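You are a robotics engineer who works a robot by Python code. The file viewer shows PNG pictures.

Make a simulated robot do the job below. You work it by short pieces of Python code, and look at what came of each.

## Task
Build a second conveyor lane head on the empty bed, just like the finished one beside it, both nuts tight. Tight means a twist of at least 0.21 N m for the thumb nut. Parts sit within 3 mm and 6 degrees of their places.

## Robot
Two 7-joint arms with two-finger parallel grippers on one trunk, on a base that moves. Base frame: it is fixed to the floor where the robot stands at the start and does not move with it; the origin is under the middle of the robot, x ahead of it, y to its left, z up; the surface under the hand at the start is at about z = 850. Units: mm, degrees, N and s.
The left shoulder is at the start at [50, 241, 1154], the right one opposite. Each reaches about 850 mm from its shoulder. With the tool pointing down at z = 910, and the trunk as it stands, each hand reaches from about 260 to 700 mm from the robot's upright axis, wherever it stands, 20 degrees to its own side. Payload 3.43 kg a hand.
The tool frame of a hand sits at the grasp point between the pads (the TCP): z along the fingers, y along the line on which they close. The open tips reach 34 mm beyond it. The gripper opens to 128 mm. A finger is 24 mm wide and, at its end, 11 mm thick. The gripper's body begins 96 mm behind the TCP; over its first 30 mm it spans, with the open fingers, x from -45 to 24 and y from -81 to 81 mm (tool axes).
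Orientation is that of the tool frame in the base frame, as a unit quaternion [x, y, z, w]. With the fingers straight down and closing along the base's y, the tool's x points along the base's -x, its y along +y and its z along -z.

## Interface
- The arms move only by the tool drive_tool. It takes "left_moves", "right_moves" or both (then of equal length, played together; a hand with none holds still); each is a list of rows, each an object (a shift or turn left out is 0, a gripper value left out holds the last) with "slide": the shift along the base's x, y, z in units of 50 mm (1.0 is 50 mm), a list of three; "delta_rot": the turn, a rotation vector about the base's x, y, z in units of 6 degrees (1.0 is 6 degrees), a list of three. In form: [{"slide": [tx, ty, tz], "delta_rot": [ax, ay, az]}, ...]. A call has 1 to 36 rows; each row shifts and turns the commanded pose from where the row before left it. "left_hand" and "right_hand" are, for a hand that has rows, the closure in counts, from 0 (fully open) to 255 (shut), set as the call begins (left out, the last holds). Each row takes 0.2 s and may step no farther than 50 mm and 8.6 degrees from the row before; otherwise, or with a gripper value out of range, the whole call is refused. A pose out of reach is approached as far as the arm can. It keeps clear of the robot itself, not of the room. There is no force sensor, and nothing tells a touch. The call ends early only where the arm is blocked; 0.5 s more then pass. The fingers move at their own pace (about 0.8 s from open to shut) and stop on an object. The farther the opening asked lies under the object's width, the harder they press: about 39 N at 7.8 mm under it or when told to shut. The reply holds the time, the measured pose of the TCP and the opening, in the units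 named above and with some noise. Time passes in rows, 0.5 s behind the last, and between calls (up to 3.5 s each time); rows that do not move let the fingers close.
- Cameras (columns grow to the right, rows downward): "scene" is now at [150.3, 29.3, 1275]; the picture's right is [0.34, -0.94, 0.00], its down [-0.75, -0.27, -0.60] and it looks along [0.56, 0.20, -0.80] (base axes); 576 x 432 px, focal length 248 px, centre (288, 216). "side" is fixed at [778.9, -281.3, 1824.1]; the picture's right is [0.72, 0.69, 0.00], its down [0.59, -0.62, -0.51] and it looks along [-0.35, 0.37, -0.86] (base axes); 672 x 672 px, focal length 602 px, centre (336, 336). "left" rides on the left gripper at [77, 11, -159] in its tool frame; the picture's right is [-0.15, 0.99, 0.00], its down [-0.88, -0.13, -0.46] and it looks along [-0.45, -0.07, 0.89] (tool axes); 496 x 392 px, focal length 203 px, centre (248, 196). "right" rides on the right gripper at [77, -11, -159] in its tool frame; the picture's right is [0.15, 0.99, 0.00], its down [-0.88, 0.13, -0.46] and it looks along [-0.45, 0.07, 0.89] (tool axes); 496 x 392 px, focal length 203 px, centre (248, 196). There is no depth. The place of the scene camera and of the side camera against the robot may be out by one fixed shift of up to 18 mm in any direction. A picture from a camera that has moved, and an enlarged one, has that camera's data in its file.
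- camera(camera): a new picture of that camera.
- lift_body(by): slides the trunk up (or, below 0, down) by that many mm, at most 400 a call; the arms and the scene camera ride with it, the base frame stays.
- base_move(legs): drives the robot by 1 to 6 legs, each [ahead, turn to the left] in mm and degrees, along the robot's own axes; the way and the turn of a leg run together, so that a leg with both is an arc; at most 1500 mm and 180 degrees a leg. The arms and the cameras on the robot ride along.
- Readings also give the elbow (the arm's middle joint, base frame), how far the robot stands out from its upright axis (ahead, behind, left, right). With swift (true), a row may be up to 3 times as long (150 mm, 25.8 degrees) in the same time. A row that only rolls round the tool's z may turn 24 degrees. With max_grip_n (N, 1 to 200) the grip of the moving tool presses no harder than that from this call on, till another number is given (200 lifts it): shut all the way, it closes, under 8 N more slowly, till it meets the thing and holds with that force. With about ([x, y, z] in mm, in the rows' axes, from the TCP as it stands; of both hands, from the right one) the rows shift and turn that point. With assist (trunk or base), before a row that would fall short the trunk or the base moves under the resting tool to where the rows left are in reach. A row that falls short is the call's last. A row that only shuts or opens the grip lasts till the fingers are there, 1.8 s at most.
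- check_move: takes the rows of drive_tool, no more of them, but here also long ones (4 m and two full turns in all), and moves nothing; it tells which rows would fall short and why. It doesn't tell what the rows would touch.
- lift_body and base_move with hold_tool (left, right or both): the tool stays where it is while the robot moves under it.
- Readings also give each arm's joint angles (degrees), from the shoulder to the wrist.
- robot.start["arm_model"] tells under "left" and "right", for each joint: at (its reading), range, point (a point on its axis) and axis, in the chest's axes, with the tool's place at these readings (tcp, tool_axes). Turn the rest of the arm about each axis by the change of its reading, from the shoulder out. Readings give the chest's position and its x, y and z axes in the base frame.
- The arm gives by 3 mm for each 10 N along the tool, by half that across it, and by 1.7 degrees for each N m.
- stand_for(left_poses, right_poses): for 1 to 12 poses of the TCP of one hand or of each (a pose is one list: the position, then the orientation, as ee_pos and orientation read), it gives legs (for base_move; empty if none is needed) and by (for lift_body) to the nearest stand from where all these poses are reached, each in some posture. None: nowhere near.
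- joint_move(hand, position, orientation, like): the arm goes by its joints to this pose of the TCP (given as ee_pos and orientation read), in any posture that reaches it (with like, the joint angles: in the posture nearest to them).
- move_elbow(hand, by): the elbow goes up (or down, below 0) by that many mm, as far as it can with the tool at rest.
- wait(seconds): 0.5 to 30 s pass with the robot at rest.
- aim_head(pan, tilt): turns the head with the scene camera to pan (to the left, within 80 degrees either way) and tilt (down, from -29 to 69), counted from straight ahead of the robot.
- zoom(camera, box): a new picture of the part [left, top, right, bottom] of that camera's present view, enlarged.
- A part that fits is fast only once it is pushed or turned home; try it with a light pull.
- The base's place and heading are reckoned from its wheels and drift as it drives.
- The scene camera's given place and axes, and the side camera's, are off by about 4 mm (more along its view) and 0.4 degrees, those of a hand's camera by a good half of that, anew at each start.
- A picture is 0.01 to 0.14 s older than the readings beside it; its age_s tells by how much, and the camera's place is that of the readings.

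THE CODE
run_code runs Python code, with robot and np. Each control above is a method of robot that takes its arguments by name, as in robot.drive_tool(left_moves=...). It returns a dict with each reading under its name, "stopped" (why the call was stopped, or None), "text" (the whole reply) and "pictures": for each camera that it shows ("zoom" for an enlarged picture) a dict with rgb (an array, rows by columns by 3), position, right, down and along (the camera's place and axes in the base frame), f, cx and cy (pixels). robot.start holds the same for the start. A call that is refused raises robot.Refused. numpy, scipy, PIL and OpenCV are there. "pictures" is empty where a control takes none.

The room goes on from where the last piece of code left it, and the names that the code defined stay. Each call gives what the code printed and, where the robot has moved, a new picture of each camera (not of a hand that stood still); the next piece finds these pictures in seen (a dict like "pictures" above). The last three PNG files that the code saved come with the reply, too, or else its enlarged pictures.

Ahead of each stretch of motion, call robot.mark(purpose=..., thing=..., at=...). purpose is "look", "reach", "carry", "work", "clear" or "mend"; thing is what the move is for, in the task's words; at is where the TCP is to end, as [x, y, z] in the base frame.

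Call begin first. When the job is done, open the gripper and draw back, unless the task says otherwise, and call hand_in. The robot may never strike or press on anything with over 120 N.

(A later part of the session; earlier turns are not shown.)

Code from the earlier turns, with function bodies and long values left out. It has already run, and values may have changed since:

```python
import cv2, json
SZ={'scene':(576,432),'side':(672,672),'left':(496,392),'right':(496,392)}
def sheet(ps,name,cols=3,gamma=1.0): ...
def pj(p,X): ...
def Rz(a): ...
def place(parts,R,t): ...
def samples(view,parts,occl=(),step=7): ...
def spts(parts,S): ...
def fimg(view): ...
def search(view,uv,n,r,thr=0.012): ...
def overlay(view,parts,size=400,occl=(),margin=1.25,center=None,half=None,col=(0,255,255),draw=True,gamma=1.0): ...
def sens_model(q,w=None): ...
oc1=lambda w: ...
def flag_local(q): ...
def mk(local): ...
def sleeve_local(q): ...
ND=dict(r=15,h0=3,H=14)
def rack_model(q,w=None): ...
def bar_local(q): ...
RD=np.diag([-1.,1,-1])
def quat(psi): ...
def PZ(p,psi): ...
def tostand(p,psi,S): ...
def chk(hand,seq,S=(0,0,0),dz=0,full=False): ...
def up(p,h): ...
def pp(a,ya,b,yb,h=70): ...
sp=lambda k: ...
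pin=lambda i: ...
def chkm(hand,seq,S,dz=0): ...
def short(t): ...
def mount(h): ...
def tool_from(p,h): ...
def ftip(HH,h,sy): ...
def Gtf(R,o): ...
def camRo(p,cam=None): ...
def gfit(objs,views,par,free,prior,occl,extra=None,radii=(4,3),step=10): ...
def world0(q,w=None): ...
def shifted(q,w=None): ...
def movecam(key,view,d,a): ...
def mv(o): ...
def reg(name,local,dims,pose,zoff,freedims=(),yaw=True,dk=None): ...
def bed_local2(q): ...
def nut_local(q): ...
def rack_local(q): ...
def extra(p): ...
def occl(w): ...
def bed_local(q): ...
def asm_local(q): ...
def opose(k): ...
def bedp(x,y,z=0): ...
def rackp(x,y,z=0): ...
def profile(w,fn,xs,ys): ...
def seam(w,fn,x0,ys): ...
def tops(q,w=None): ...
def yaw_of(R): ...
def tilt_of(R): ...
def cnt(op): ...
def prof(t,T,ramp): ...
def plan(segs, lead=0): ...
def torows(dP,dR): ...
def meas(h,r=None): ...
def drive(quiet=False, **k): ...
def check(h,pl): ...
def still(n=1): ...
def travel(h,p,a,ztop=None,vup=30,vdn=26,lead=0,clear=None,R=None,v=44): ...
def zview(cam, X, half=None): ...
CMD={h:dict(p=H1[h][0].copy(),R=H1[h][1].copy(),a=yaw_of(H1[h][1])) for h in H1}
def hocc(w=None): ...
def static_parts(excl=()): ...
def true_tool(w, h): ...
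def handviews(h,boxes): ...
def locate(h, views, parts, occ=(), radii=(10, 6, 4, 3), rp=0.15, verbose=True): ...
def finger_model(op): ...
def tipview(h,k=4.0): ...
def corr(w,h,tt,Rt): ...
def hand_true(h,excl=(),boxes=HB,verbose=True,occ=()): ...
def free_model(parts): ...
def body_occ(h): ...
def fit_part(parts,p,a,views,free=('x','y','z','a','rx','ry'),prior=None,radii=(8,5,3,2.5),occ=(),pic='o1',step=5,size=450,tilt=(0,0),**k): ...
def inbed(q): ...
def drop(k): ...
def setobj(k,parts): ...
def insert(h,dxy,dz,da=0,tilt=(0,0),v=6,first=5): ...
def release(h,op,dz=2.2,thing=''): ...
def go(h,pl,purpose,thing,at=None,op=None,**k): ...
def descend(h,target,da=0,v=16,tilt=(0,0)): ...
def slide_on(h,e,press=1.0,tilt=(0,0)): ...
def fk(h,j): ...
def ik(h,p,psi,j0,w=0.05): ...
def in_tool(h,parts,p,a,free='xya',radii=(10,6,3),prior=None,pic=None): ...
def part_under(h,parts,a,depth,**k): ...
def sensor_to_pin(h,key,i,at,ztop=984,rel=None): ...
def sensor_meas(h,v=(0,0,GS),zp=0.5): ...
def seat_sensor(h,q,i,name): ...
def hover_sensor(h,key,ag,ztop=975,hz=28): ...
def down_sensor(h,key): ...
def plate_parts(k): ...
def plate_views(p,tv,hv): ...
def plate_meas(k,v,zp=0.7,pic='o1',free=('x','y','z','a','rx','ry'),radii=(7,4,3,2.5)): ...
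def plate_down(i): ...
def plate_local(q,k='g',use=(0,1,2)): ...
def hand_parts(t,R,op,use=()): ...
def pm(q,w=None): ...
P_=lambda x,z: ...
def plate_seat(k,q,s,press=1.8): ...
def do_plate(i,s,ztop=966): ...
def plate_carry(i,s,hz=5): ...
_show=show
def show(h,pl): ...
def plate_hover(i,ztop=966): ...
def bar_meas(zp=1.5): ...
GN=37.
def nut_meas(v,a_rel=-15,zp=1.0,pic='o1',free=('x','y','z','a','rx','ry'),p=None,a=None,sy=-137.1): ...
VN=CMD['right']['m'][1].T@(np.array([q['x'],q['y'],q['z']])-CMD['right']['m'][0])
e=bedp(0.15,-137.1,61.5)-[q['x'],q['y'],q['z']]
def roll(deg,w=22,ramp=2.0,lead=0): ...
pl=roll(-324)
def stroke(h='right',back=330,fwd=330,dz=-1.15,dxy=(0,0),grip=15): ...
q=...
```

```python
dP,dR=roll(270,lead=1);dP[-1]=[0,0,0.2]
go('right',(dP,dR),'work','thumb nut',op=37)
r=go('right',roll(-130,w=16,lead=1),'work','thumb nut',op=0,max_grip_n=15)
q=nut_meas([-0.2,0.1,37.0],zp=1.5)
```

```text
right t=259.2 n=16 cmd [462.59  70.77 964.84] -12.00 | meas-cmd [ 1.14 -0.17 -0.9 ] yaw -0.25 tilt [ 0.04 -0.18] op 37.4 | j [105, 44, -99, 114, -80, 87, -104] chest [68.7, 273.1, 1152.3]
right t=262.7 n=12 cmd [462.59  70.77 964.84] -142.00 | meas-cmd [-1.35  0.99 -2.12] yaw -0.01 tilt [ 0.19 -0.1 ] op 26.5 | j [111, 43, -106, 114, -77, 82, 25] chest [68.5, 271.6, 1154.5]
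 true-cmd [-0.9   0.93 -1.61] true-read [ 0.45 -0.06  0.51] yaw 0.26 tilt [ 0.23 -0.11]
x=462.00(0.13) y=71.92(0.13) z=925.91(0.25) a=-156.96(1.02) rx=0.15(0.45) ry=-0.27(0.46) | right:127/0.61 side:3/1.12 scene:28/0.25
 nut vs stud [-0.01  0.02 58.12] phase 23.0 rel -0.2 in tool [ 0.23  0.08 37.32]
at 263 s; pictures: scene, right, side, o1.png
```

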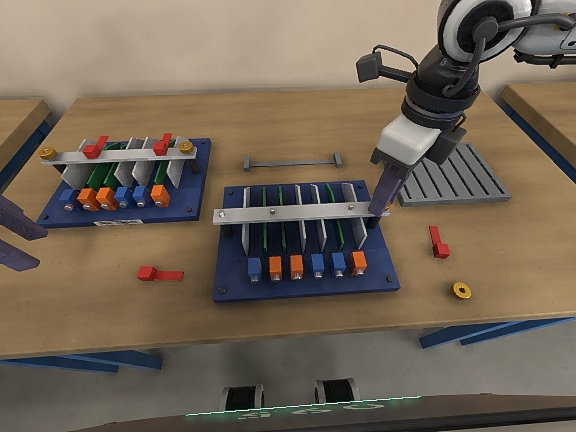

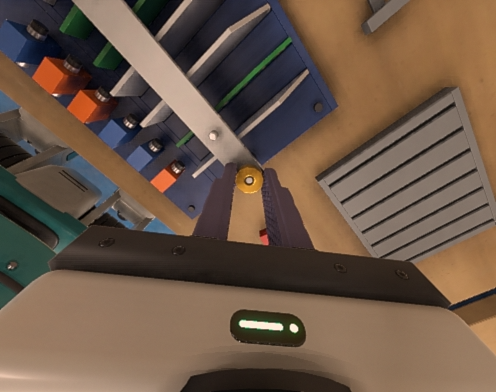

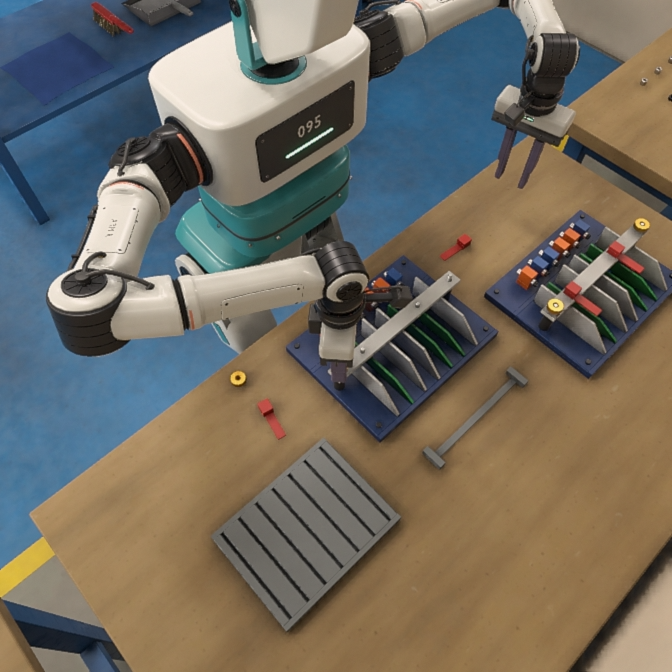

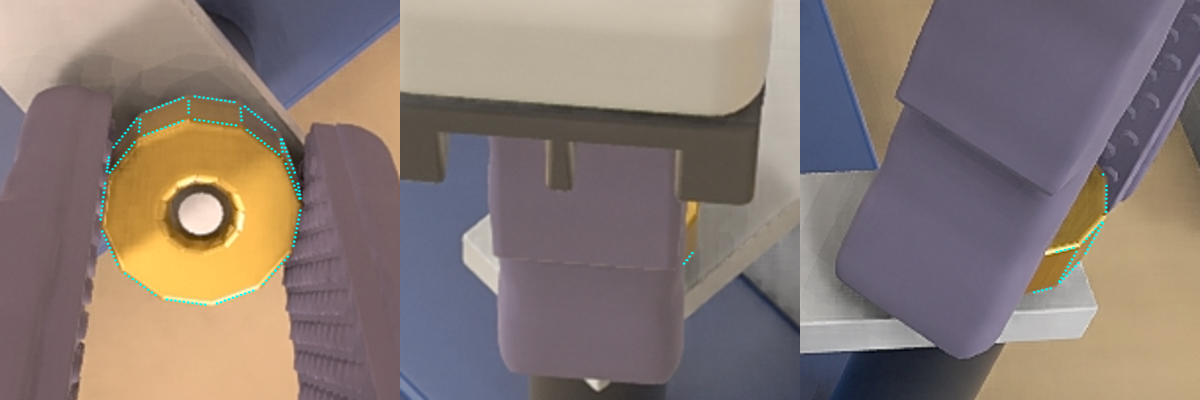

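```python
r=go('right',roll(-20,w=6,ramp=1.2),'work','thumb nut')
def nut_phase(sy=-137.1,pic='o1'):
    tt,Rt,tv,hv=hand_true('right',(),verbose=False);p=bedp(0.15,sy,58.0);best=None
    vs=[tv,zview('side',up(p,8)),zview('scene',up(p,8))]
    m=free_model(nut_local(ND));oc=hocc()
    sc=[]
    for a in np.arange(0,30,2.):
        ps=m(dict(x=p[0],y=p[1],z=p[2],a=a,rx=0,ry=0));S=samples(tv,ps,oc,3);off,ok,g=search(tv,pj(tv,spts(ps,S)),S[:,4:6],4)
        sc.append(np.mean(np.where(ok,np.minimum(np.abs(off),3),3)))
    a=2.*np.argmin(sc)
    q=fit_part(nut_local(ND),p,a,vs,free='xyza',prior=dict(z=1,a=6,x=.3,y=.3),radii=(4,3,2.5),step=4,margin=1.9,pic=pic,size=400)
    print(' nut vs stud',inbed(q)-[0.15,sy,0],'phase %.1f'%(q['a']%30),'rel %.1f'%((q['a']-yaw_of(Rt))%30-15),'in tool',Rt.T@(np.array([q['x'],q['y'],q['z']])-tt));return q
q=nut_phase()
```

```text
right t=264.0 n=5 cmd [462.59  70.77 964.84] -162.00 | meas-cmd [-2.06  0.4  -1.55] yaw -0.18 tilt [ 0.13 -0.36] op 26.5 | j [113, 43, -109, 114, -76, 81, 45] chest [69.6, 272.0, 1154.0]
 true-cmd [-1.06  0.92 -1.65] true-read [ 0.99  0.52 -0.1 ] yaw -0.11 tilt [ 0.25 -0.32]
x=462.05(0.07) y=71.78(0.07) z=925.67(0.15) a=3.74(0.73) | right:129/0.54 side:43/0.67 scene:47/0.25
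 nut vs stud [ 0.05 -0.12 57.88] phase 3.7 rel 0.9 in tool [ 0.27  0.16 37.52]
at 264 s; pictures: scene, right, side, o1.png
```

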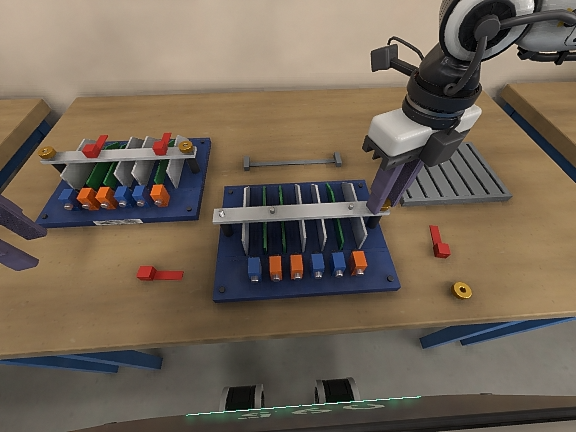

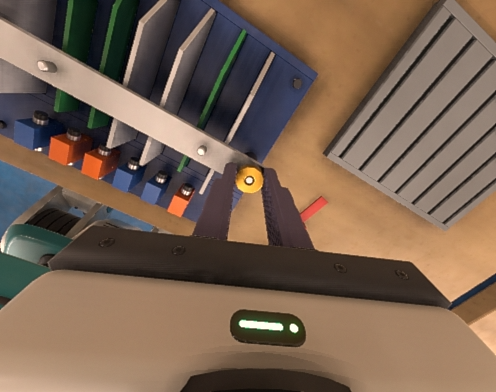

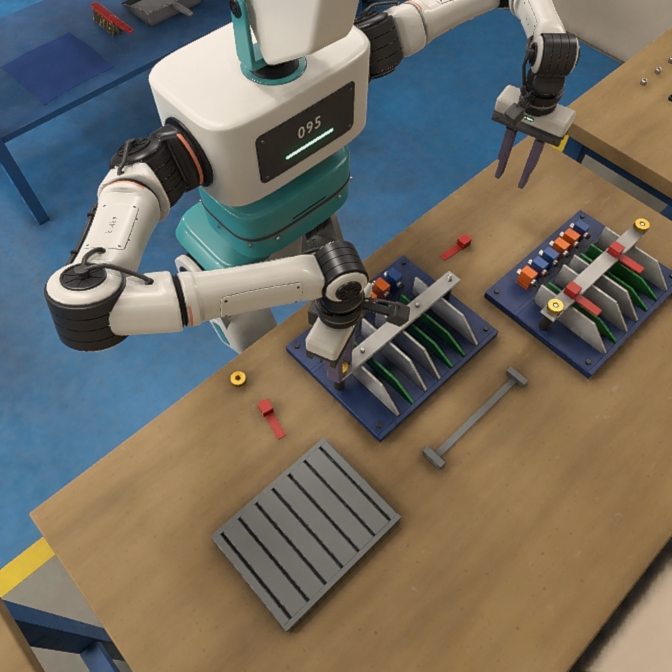

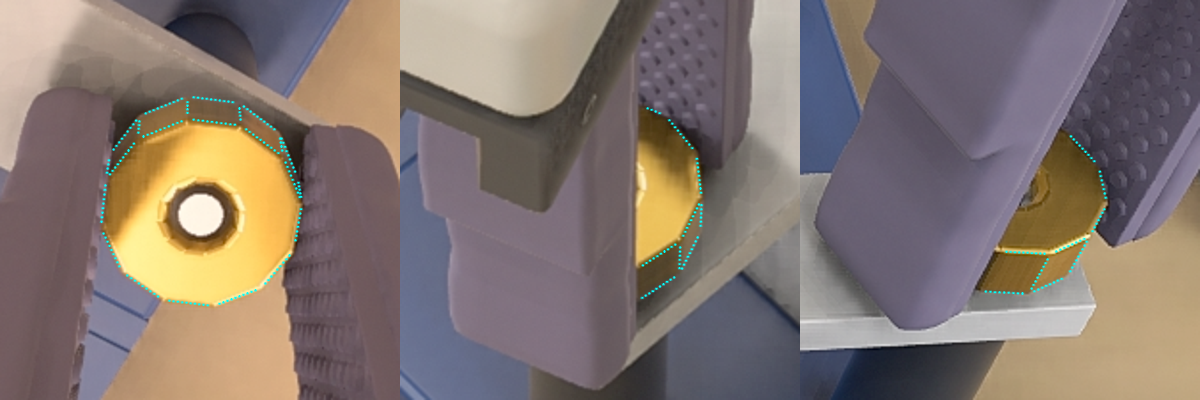

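```python
r=go('right',roll(-40,w=8,ramp=1.2),'work','thumb nut')
q=nut_phase()
```

```text
right t=265.6 n=7 cmd [462.59  70.77 964.84] -202.00 | meas-cmd [-0.91  0.23 -2.21] yaw 0.35 tilt [0.01 0.02] op 26.6 | j [115, 42, -112, 114, -74, 79, 84] chest [69.5, 272.0, 1154.1]
 true-cmd [-0.93  1.32 -1.63] true-read [-0.02  1.08  0.58] yaw 0.42 tilt [0.14 0.1 ]
x=462.00(0.07) y=71.79(0.07) z=925.45(0.11) a=5.31(1.03) | right:115/0.89 side:49/0.77 scene:88/0.58
 nut vs stud [-0.   -0.11 57.66] phase 5.3 rel 11.9 in tool [ 0.51  0.21 37.76]
at 266 s; pictures: scene, right, side, o1.png
```

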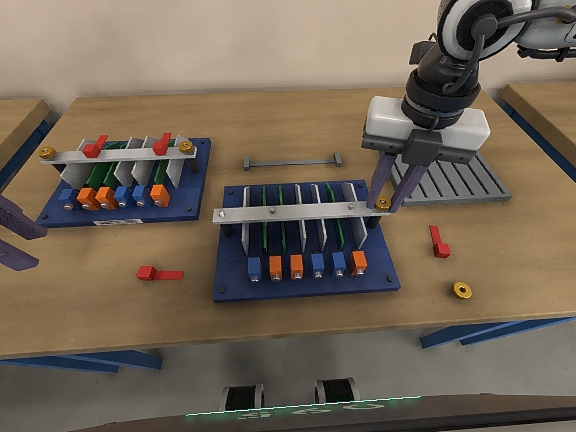

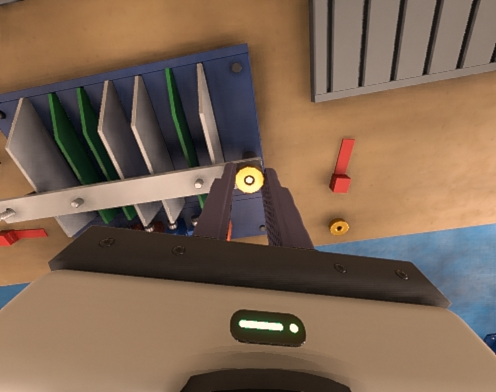

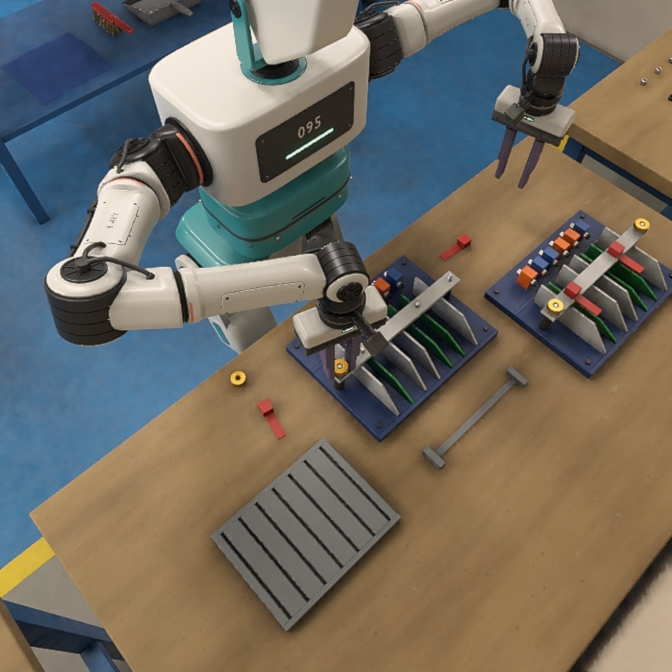

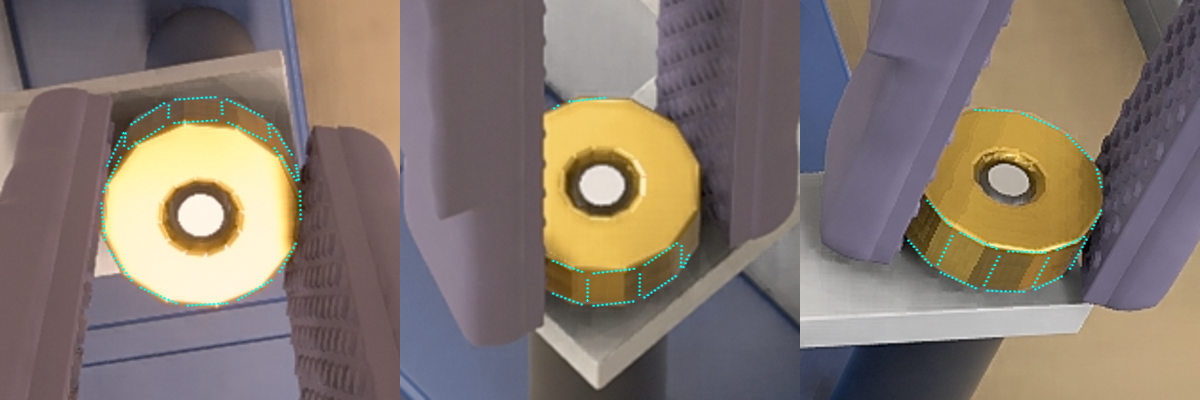

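```python
def nut_angle(sy=-137.1,ztop=72.0,pic='o1'):
    tt,Rt,tv,hv=hand_true('right',(),verbose=False)
    tv6=corr(tipview('right',6.),'right',tt,Rt);c=bedp(0.15,sy,ztop-0.2);yw=yaw_of(Rt)
    # far half of the top rim as seen by the hand camera, plus the facet borders on the near side
    th=np.arange(-62,62.1,1.);rs=np.arange(12,15.5,0.03);im=fimg(tv6)
    X=np.array([[c+r_*np.array([np.cos(np.radians(yw+t)),np.sin(np.radians(yw+t)),0]) for r_ in rs] for t in th]).reshape(-1,3)
    uv=(pj(tv6,X)-.5).reshape(len(th),len(rs),2).astype(np.float32);pr=cv2.remap(im,uv[...,0],uv[...,1],cv2.INTER_LINEAR)
    pr=cv2.GaussianBlur(pr,(0,0),sigmaX=3,sigmaY=0.8);g=np.linalg.norm(np.diff(pr,axis=1),axis=2);rr=rs[g.argmax(1)]
    best=[]
    for ph in np.arange(0,30,.25):
        m=13.5/np.cos(np.radians((th-ph)%30-15));Aa=np.c_[np.ones_like(th),np.cos(np.radians(th)),np.sin(np.radians(th))]
        w=np.ones_like(th)
        for _ in range(4):
            co=np.linalg.lstsq(Aa*w[:,None],(rr-m)*w,rcond=None)[0];e=rr-m-Aa@co;w=1/np.sqrt(1+(e/0.1)**2)
        best.append(np.mean(np.minimum(np.abs(e),0.3)))
    ph=np.argmin(best)*.25;a=(yw+ph)%30
    print(' phase %.1f rel %.1f'%(a,ph-15),'fit %.3f vs %.3f'%(min(best),np.median(best)))
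    ps=place(nut_local(ND),Rz(a),bedp(0.15,sy,ztop-14.3))
    if pic: sheet([overlay(tv6,ps,500,hocc(),margin=1.5,draw=d) for d in(False,True)],pic,2)
    return a
nut_angle()
```

```text
true-cmd [-0.93  1.32 -1.64] true-read [-0.02  1.09  0.58] yaw 0.42 tilt [0.14 0.1 ]
 phase 24.9 rel 1.5 fit 0.110 vs 0.173
at 266 s; pictures: o1.png
```

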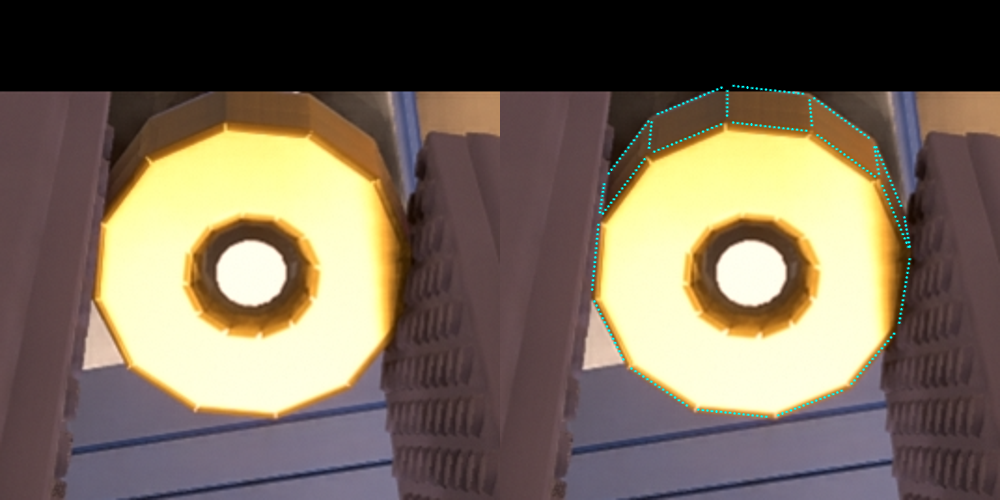

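```python
def tipview(h,k=4.0):
    W,Hh=SZ[h];w=int(W/k);hh=int(Hh/k);y0=196-hh//2 if k<5 else 180-hh//2;return handviews(h,[[248-w//2,y0,248-w//2+w,y0+hh]])[0]
r=go('right',roll(-15,w=5,ramp=1.2),'work','thumb nut')
nut_angle()
```

```text
right t=266.8 n=5 cmd [462.59  70.77 964.84] -217.00 | meas-cmd [-0.06  1.88 -1.68] yaw 0.08 tilt [0.18 0.12] op 26.5 | j [116, 42, -112, 114, -74, 79, 99] chest [69.6, 272.0, 1154.1]
 true-cmd [-0.84  1.47 -1.57] true-read [-0.78 -0.41  0.11] yaw 0.19 tilt [0.23 0.11]
 phase 10.4 rel 2.2 fit 0.064 vs 0.174
at 267 s; pictures: scene, right, side, o1.png
```

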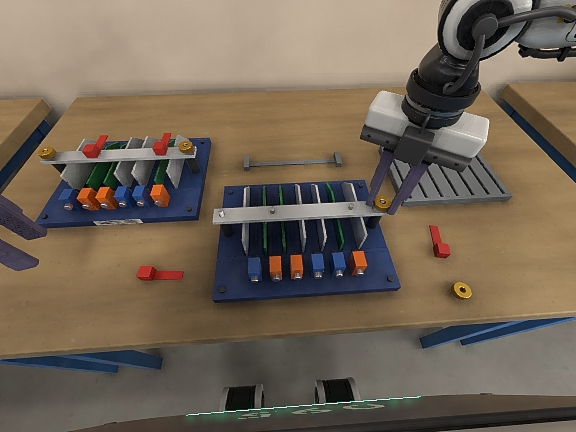

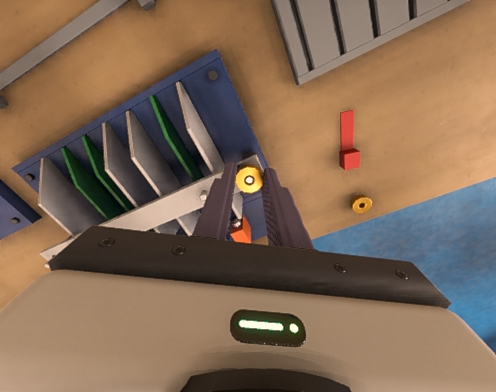

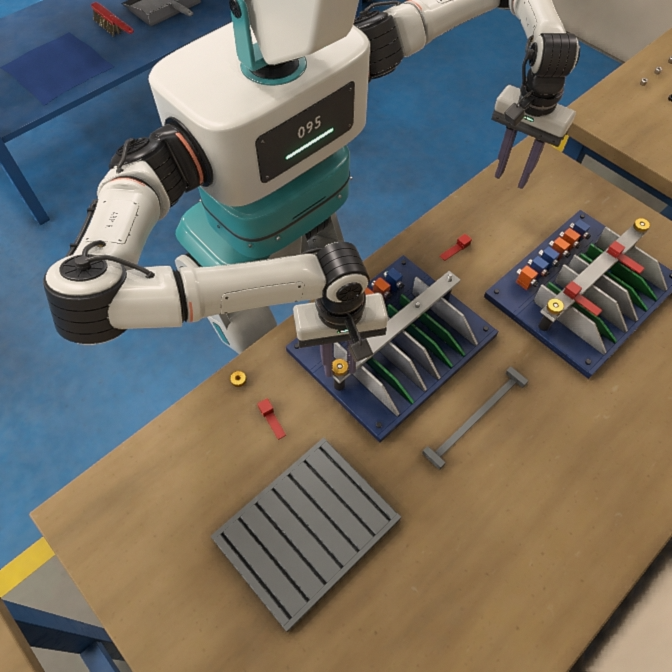

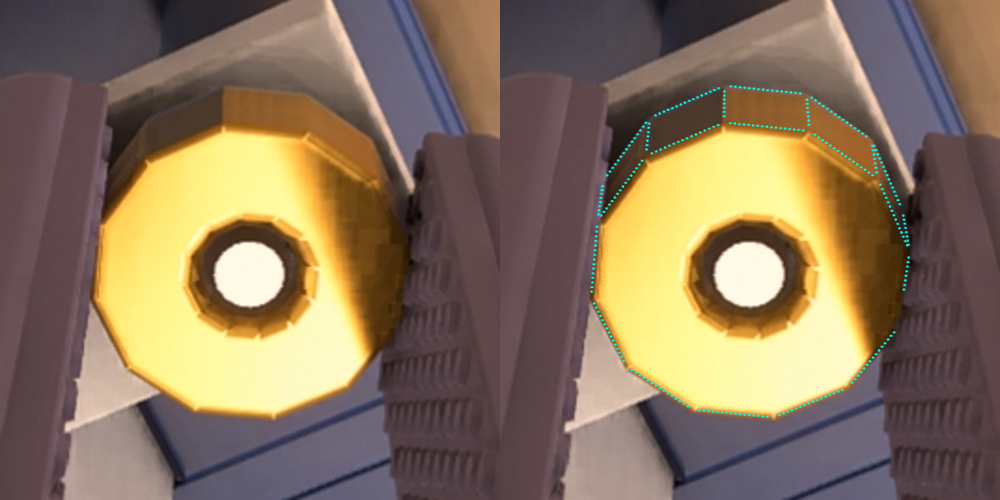

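```python
r=go('right',roll(-45,w=7,ramp=1.2),'work','thumb nut')
nut_angle()
```

```text
right t=268.7 n=8 cmd [462.59  70.77 964.84] -262.00 | meas-cmd [-0.52  0.28 -0.77] yaw -0.17 tilt [-0.05 -0.17] op 27.3 | j [119, 41, -116, 114, -72, 76, 144] chest [67.9, 272.6, 1151.1]
 true-cmd [-0.64  0.93 -1.18] true-read [-0.12  0.66 -0.42] yaw -0.14 tilt [ 0.03 -0.24]
 phase 6.4 rel 13.5 fit 0.067 vs 0.189
at 269 s; pictures: scene, right, side, o1.png
```

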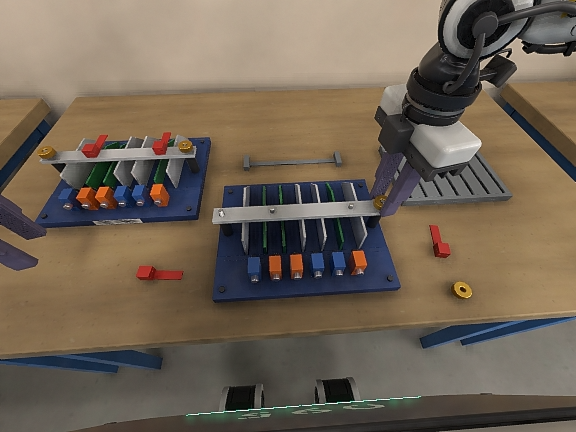

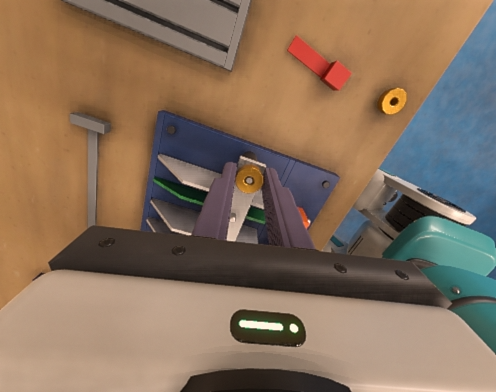

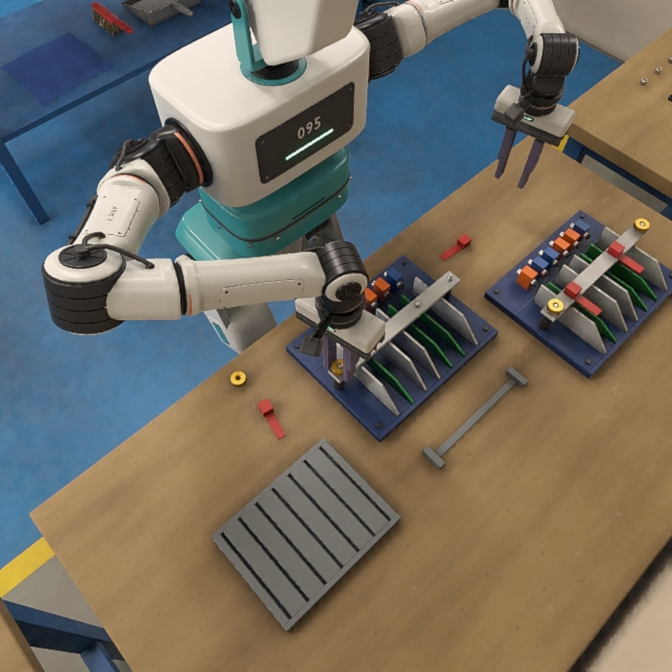

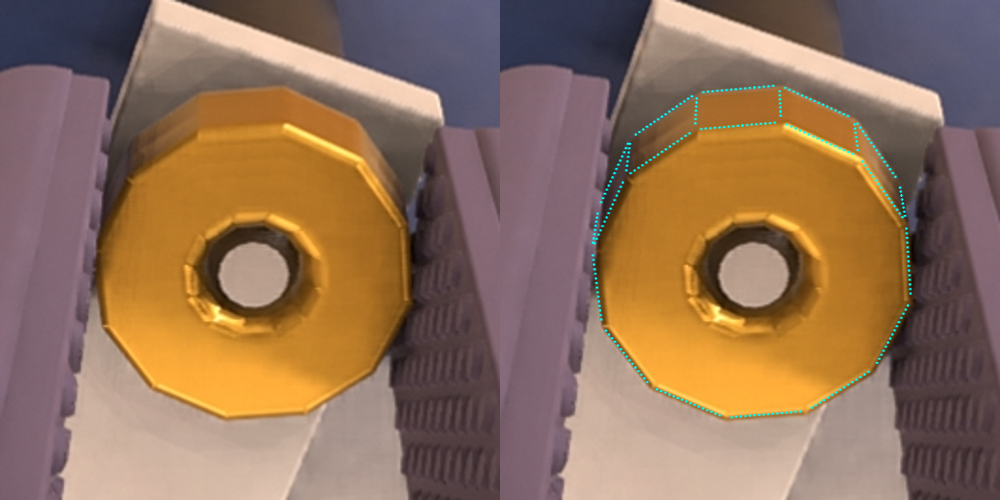

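```python
r=go('right',roll(-22,w=4,ramp=1.2,lead=1),'work','thumb nut',op=0,max_grip_n=26)
nut_angle()
```

```text
right t=270.5 n=8 cmd [462.59  70.77 964.84] -284.00 | meas-cmd [-2.45  0.47 -1.44] yaw 0.31 tilt [-0.16 -0.11] op 26.7 | j [121, 40, -118, 114, -72, 74, 165] chest [68.1, 272.5, 1155.7]
 true-cmd [-0.61  0.57 -1.36] true-read [1.84 0.09 0.08] yaw 0.39 tilt [-0.1  -0.12]
 phase 2.6 rel 1.2 fit 0.039 vs 0.177
at 270 s; pictures: scene, right, side, o1.png
```

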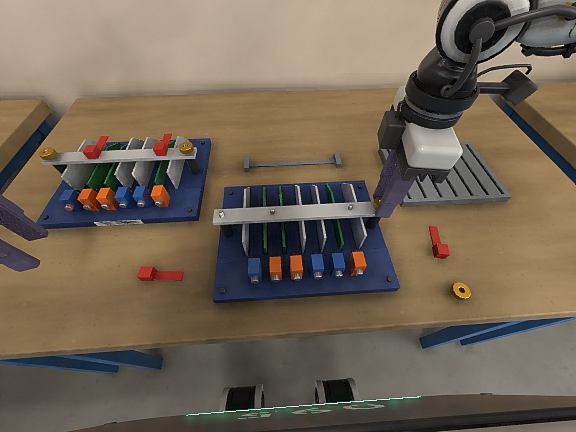

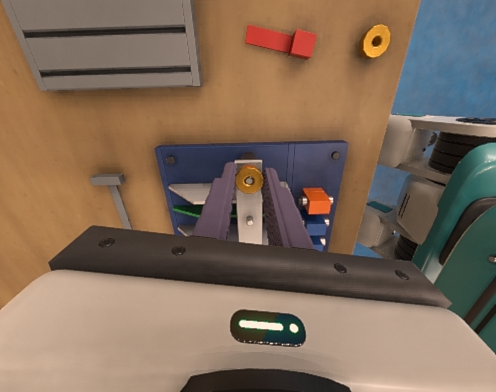

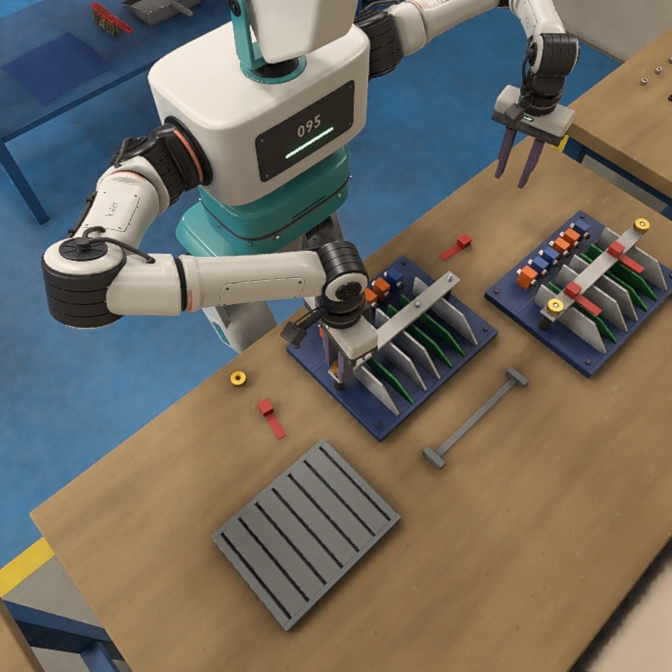

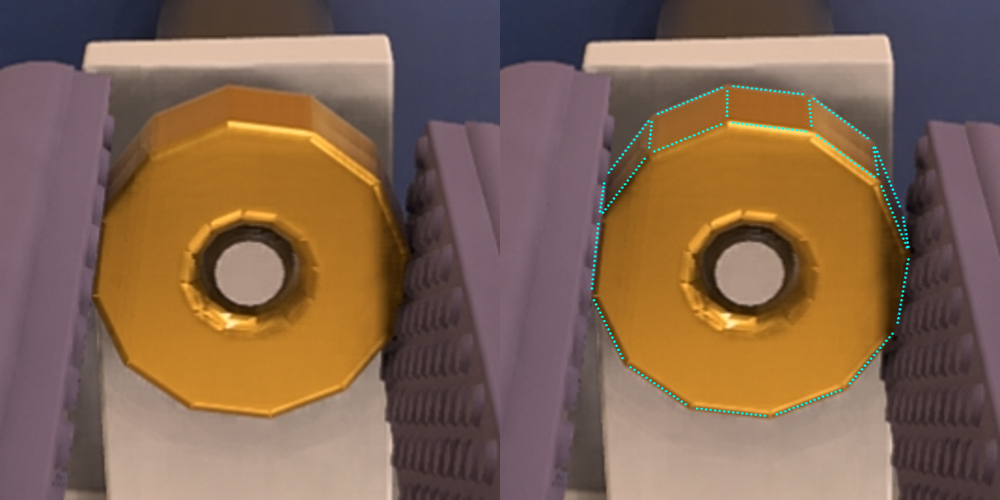

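```python
y0=yaw_of(CMD['right']['m'][1])
robot.mark(purpose='clear',thing='thumb nut',at=CMD['right']['p'].tolist())
r=drive(right=still(1),right_op=40)
aR=nut_angle(pic=None);print('spring-back',y0-yaw_of(CMD['right']['m'][1]))
setobj('nutR',place(nut_local(ND),Rz(aR),bedp(0.15,-137.1,57.7)))
p,a=opose('N1');g=up(p,GN)
for ag in(a+15-150,a+15-120,a+15-90):
    pl=travel('right',up(g,22)-[-1.2,-0.3,-0.8],ag,ztop=990,vup=22,vdn=24,clear=1.5,v=40);print(ag,len(pl[0]),check('right',(np.vstack([pl[0],[[0,0,-22]]]),np.vstack([pl[1],[[0,0,0]]])))[:200])
```

```text
right t=271.2 n=1 cmd [462.59  70.77 964.84] -284.00 | meas-cmd [-1.57  0.79 -1.54] yaw -0.30 tilt [-0.09 -0.13] op 40.6 | j [121, 40, -118, 114, -72, 74, 166] chest [68.0, 272.5, 1155.7]
 true-cmd [-0.67  0.48 -1.37] true-read [ 0.9  -0.31  0.17] yaw -0.30 tilt [-0.08 -0.12]
 phase 2.2 rel 1.5 fit 0.034 vs 0.173
spring-back 0.689241808252703
-142.6770396616839 25 every row is in reach
-112.67703966168388 28 every row is in reach
-82.67703966168388 32 every row is in reach
at 271 s; pictures: scene, right, side, 1497_zoom.png, 1498_zoom.png, 1499_zoom.png
```

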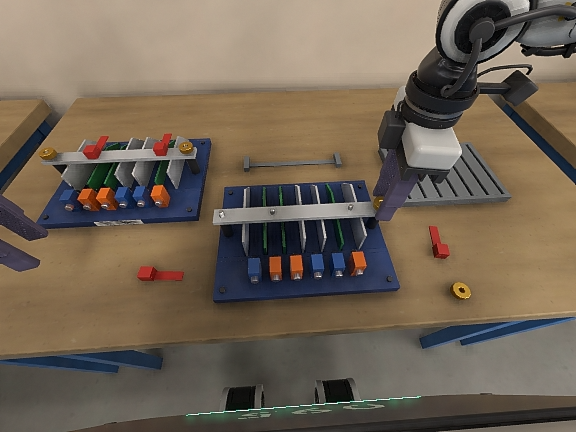

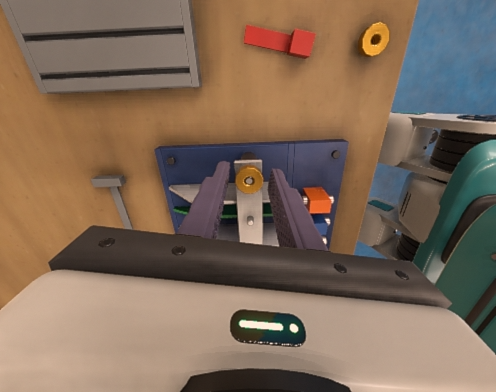

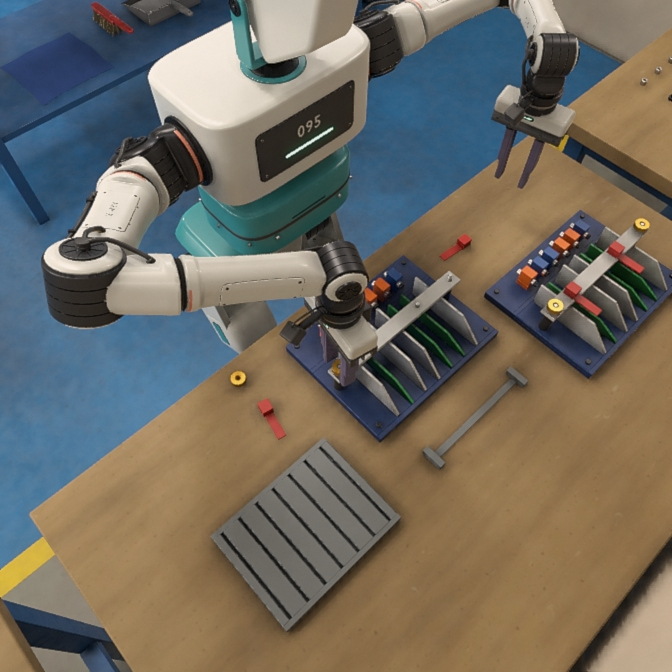

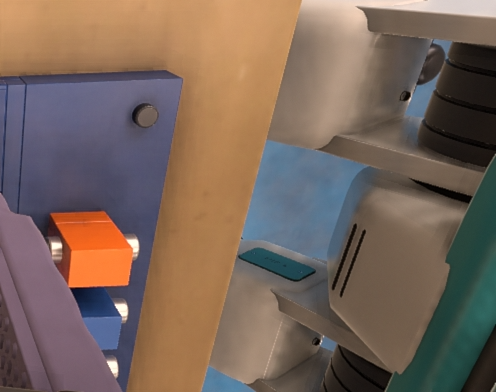

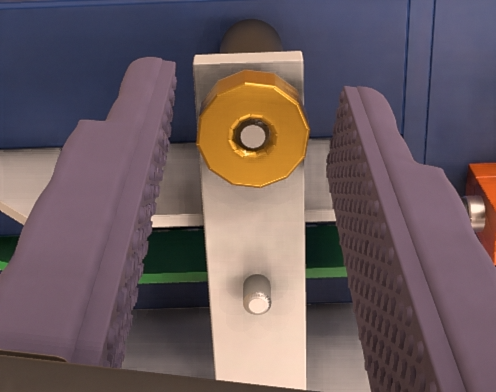

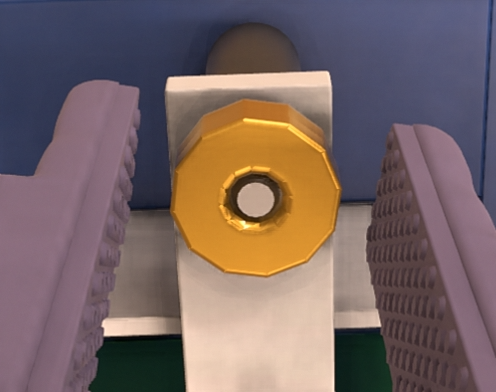

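```python
ag=a+15-120
pl=travel('right',up(g,22)-[-1.2,-0.3,-0.8],ag,ztop=990,vup=22,vdn=24,clear=1.5,v=40)
r=go('right',pl,'reach','thumb nut',g)
tt,Rt,tv,hv=hand_true('right',('N1',))
vs=[tv,zview('side',up(p,8)),zview('scene',up(p,8))]
q=fit_part(nut_local(ND),p,a,vs,free='xya',prior=dict(a=5),margin=1.5,pic='o2',size=350);d=np.array([q['x'],q['y']])-p[:2];print(d,q['a']-a);assert np.abs(d).max()<1
r=go('right',descend('right',[q['x'],q['y'],p[2]+GN],v=9),'reach','thumb nut')
v,da,good=part_under('right',nut_local(ND),q['a'],GN,free='xya',prior=dict(a=5));assert good>0.5 and np.abs(v[:2]).max()<2.5
AS=57.
tgt=bedp(0.15,137.1,72+4+GN)-[-0.6,0.8,-1.2]-Rz(AS)@RD@[v[0],0,0]
pl=travel('right',tgt,AS,ztop=992,vup=32,vdn=8,clear=3.2);_show('right',pl)
txt=check('right',pl);print(txt);assert txt.startswith('every')
r=drive(right=still(1),right_op=0,max_grip_n=15);drop('N1')
r=go('right',pl,'carry','thumb nut',bedp(0,137,63+GN))
q=nut_meas([v[0],0,GN],sy=137.1);print([l for l in r['text'].split('\n') if 'allow' in l])
```

```text
right t=277.1 n=28 cmd [320.51 -39.03 909.59] -112.68 | meas-cmd [-1.73  1.22 -1.27] yaw -0.47 tilt [ 0.06 -0.01] op 40.6 | j [109, 82, -113, 144, -92, 86, -9] chest [68.4, 272.8, 1155.0]
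x=-1.51(0.15) y=-1.04(0.17) z=-0.98(0.34) rx=-0.02(0.10) ry=0.09(0.11) rz=0.09(0.05) | right:61/0.61 right:53/0.53 right:116/0.29 right:5/0.58
 true-cmd [-3.25  0.18 -2.25] true-read [-1.51 -1.04 -0.98] yaw -0.38 tilt [0.04 0.08]
x=319.29(0.07) y=-39.29(0.07) a=-7.95(0.75) | right:96/0.36 side:16/0.41 scene:87/0.49
[-0.02  0.04] -0.26897274526601045
right t=278.5 n=5 cmd [322.54 -39.47 889.04] -112.68 | meas-cmd [ 0.09  0.97 -2.62] yaw -0.47 tilt [ 0.13 -0.02] op 40.6 | j [109, 80, -118, 143, -96, 82, -9] chest [69.1, 272.5, 1155.5]
x=321.21(0.09) y=-38.33(0.08) a=-8.49(1.74) | right:96/0.37
 in tool [-0.48 -1.35 37.  ] rel yaw 104.66 good 0.91
[[323, -39, 893, -113], [323, -39, 913, -113], [323, -39, 945, -113], [325, -33, 975, -110], [332, -16, 990, -102], [340, 3, 992, -94], [348, 22, 992, -86], [355, 40, 992, -77], [363, 59, 992, -69], [371, 78, 992, -61], [379, 97, 992, -52], [387, 116, 992, -44], [394, 135, 992, -35], [402, 154, 992, -27], [410, 173, 992, -19], [418, 192, 992, -10], [426, 211, 992, -2], [434, 230, 992, 6], [441, 249, 992, 15], [449, 268, 992, 23], [457, 287, 992, 32], [465, 306, 992, 40], [473, 325, 992, 48], [479, 340, 991, 55], [481, 344, 985, 57], [481, 344, 982, 57]]
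every row is in reach
right t=279.7 n=1 cmd [322.54 -39.47 889.04] -112.68 | meas-cmd [ 0.02  0.9  -2.63] yaw -0.48 tilt [ 0.14 -0.01] op 26.7 | j [109, 80, -118, 143, -96, 82, -9] chest [69.1, 272.5, 1155.5]
right t=285.3 n=26 cmd [480.64 344.29 981.99] 57.00 | meas-cmd [ 0.25 -0.04 -0.59] yaw -0.53 tilt [0.16 0.16] op 26.6 | j [102, -5, -92, 78, -78, 89, -158] chest [69.1, 272.5, 1155.0]
 true-cmd [ 0.64  0.28 -0.5 ] true-read [0.38 0.32 0.08] yaw -0.48 tilt [0.11 0.18]
x=481.42(0.10) y=345.28(0.11) z=943.94(0.16) a=40.91(0.53) rx=0.19(0.40) ry=-0.12(0.40) | right:137/0.53 side:44/0.23 scene:72/0.23
 nut vs stud [ 1.13 -0.14 76.15] phase 10.9 rel -0.6 in tool [-0.67  0.13 37.55]
["right joints allow a turn about the tool's z of: [310.0, -10.0]"]
at 285 s; pictures: scene, right, side, o2.png, o1.png
```

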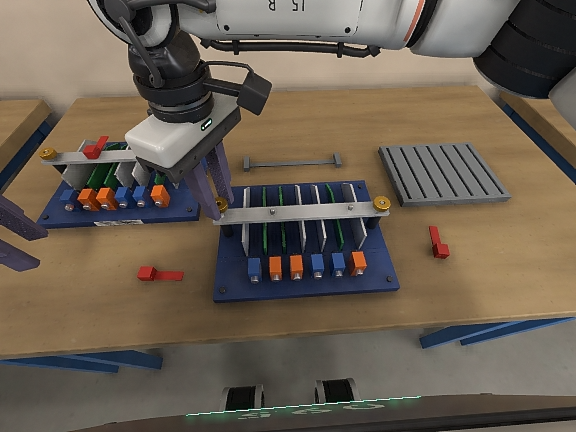

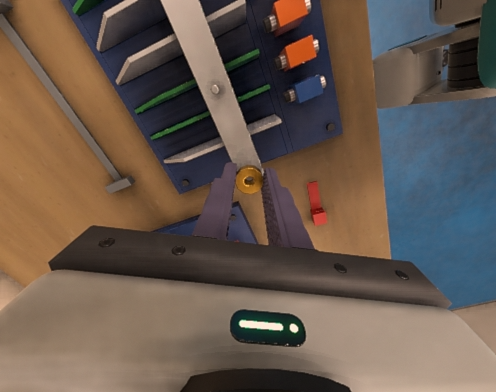

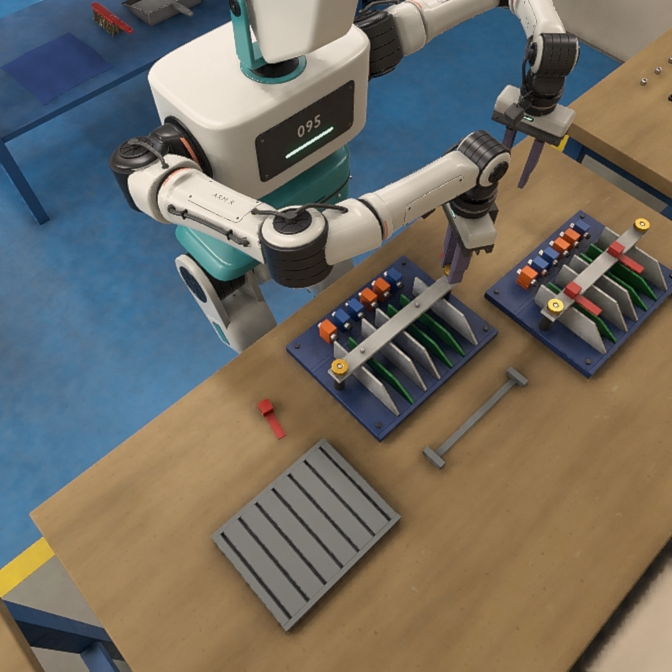

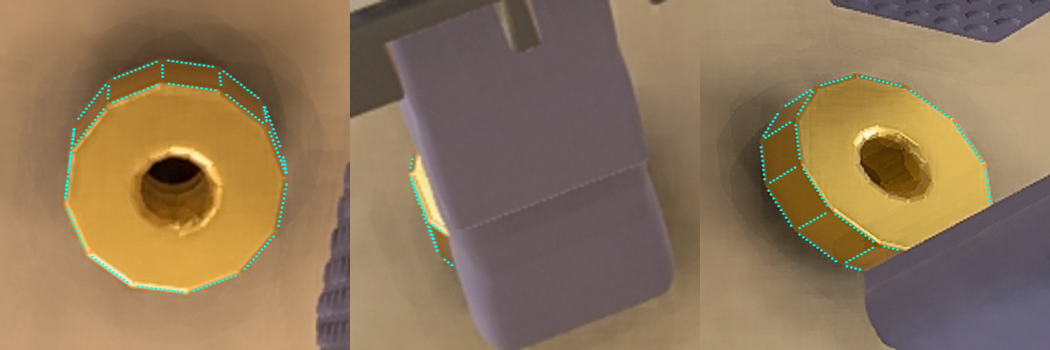

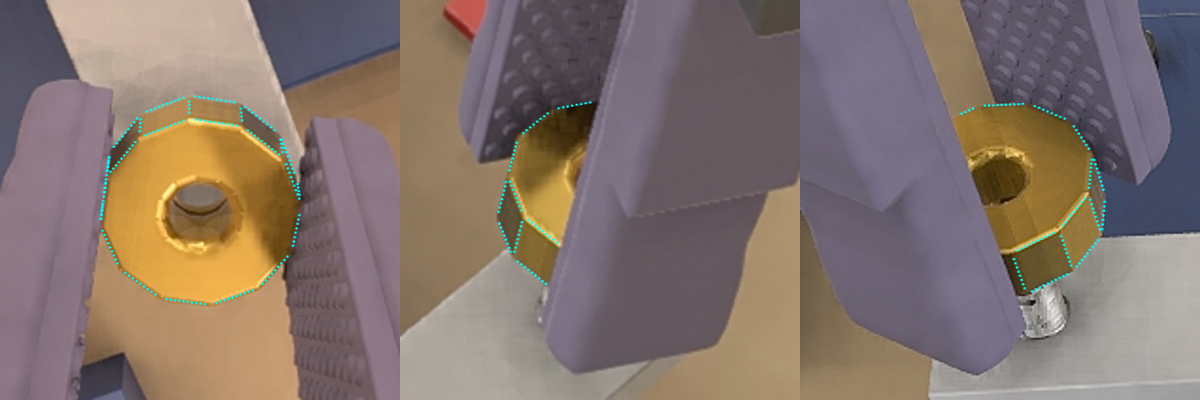

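```python
VN=CMD['right']['m'][1].T@(np.array([q['x'],q['y'],q['z']])-CMD['right']['m'][0])
e=bedp(0.15,137.1,61.7)-[q['x'],q['y'],q['z']]
pl=plan([dict(d=[e[0],e[1],0],v=4,w=1,ramp=0.8),dict(d=[0,0,e[2]],v=3.8,at=0.8,ramp=1.5)])
r=go('right',pl,'carry','thumb nut')
q=nut_meas(VN,sy=137.1,pic='o2');assert 62.3<inbed(q)[2]<64.3
for dg in(-325,-315,-305): print(dg,check('right',roll(dg))[:200])
```

```text
right t=286.7 n=7 cmd [479.53 344.5  967.54] 57.00 | meas-cmd [ 0.65  0.07 -0.31] yaw -0.65 tilt [ 0.3 -0.1] op 26.6 | j [100, -5, -93, 79, -79, 88, -157] chest [69.1, 272.5, 1155.0]
 true-cmd [0.62 0.32 0.88] true-read [-0.03  0.25  1.19] yaw -0.59 tilt [ 0.12 -0.04]
x=480.43(0.10) y=345.47(0.11) z=930.72(0.17) a=40.73(0.57) rx=0.07(0.40) ry=-0.07(0.41) | right:138/0.48 side:44/0.16 scene:73/0.22
 nut vs stud [ 0.13 -0.01 62.93] phase 10.7 rel -0.7 in tool [-0.61  0.1  37.7 ]
-325 every row is in reach
-315 every row is in reach
-305 every row is in reach
at 287 s; pictures: scene, right, side, o2.png
```

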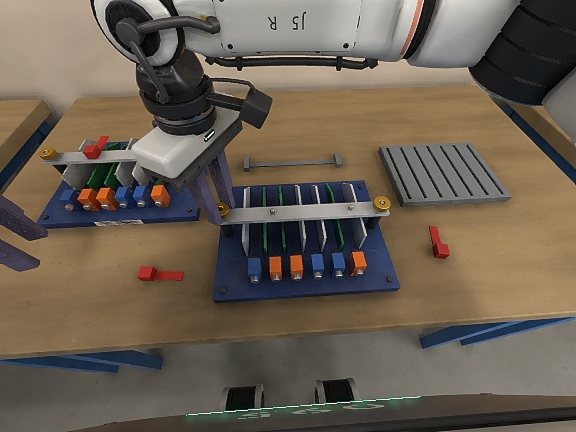

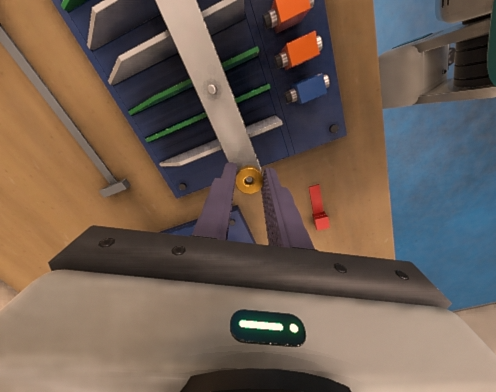

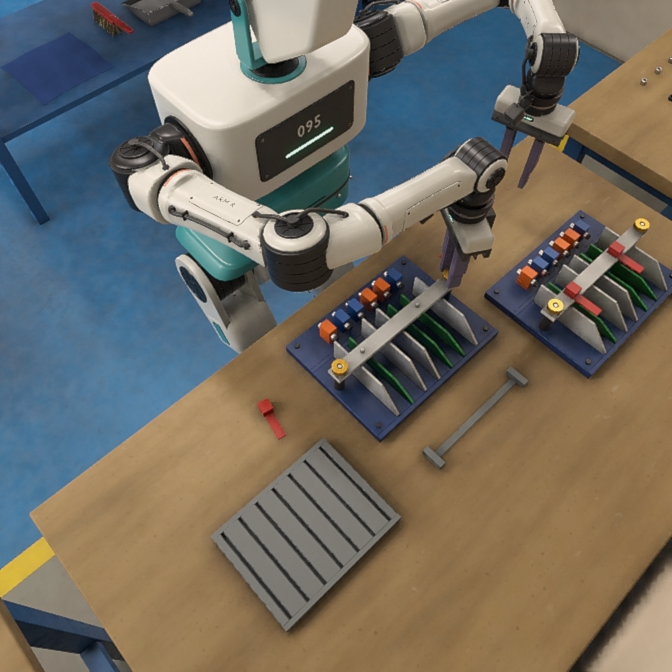

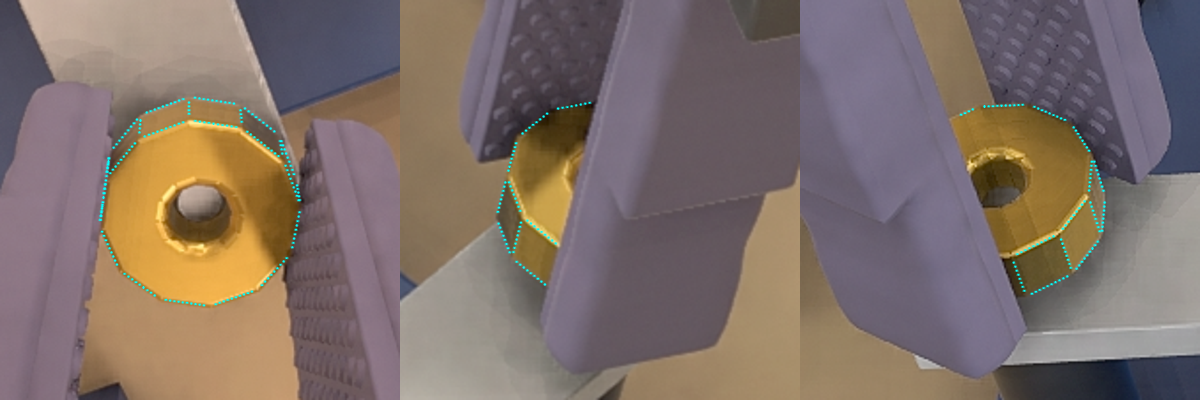

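```python
r=go('right',roll(-325),'work','thumb nut')
q=nut_meas(VN,sy=137.1);z=inbed(q)[2];assert z<62.3
for i in range(3):
    r=stroke(dz=-0.8 if i==0 else -1.15);q=nut_meas([-0.2,0.1,37.2],zp=1.5,sy=137.1);z1=inbed(q)[2]
    assert z-z1>0.8;z=z1
    if z<58.9: break
```

```text
right t=290.5 n=17 cmd [479.53 344.5  967.54] -268.00 | meas-cmd [ 0.5  -0.26 -0.85] yaw -0.48 tilt [ 0.19 -0.26] op 26.6 | j [127, -14, -124, 79, -41, 63, 154] chest [69.0, 271.9, 1154.7]
 true-cmd [ 0.64  0.32 -0.77] true-read [0.14 0.58 0.08] yaw -0.37 tilt [ 0.17 -0.27]
x=480.21(0.11) y=345.45(0.12) z=929.23(0.20) a=76.99(0.71) rx=-0.08(0.38) ry=-0.07(0.45) | right:126/0.28 side:88/0.35 scene:32/0.40
 nut vs stud [-0.09 -0.05 61.44] phase 17.0 rel 0.4 in tool [-0.52  0.13 37.54]
right t=299.8 n=18 cmd [479.53 344.5  966.74] -268.00 | meas-cmd [ 0.82  0.52 -1.69] yaw -0.64 tilt [ 0.13 -0.11] op 26.7 | j [125, -13, -122, 79, -44, 64, 155] chest [68.6, 272.0, 1155.0]
 true-cmd [ 0.72 -0.09 -2.61] true-read [-0.1  -0.62 -0.92] yaw -0.44 tilt [ 0.2  -0.18]
x=480.20(0.12) y=345.40(0.12) z=928.12(0.22) a=76.95(0.73) rx=-0.12(0.39) ry=-0.04(0.45) | right:127/0.34 side:88/0.46 scene:29/0.31
 nut vs stud [-0.1  -0.1  60.33] phase 16.9 rel 0.4 in tool [-0.87  0.14 36.02]
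right t=309.0 n=18 cmd [479.53 344.5  965.59] -268.00 | meas-cmd [ 0.16 -0.29 -2.53] yaw -0.54 tilt [ 0.14 -0.1 ] op 26.6 | j [124, -12, -121, 79, -46, 65, 156] chest [69.3, 272.9, 1152.7]
 true-cmd [ 0.69  0.25 -1.77] true-read [0.53 0.54 0.76] yaw -0.45 tilt [ 0.22 -0.15]
x=480.18(0.12) y=345.39(0.12) z=926.95(0.21) a=77.03(0.77) rx=-0.16(0.39) ry=-0.04(0.45) | right:124/0.32 side:90/0.52 scene:31/0.43
 nut vs stud [-0.12 -0.1  59.16] phase 17.0 rel 0.5 in tool [-0.5   0.12 36.87]
right t=318.4 n=18 cmd [479.53 344.5  964.44] -268.00 | meas-cmd [ 1.27 -0.31 -1.9 ] yaw -0.73 tilt [ 0.01 -0.31] op 27.0 | j [124, -12, -121, 79, -47, 65, 157] chest [67.9, 273.0, 1153.6]
 true-cmd [ 0.65 -0.05 -1.81] true-read [-0.62  0.26  0.09] yaw -0.42 tilt [ 0.1  -0.27]
x=480.14(0.12) y=345.45(0.12) z=925.74(0.22) a=77.00(0.80) rx=-0.17(0.39) ry=-0.05(0.45) | right:126/0.27 side:85/0.45 scene:29/0.40
 nut vs stud [-0.16 -0.05 57.95] phase 17.0 rel 0.4 in tool [-0.94  0.19 36.89]
at 318 s; pictures: scene, right, side, o1.png
```

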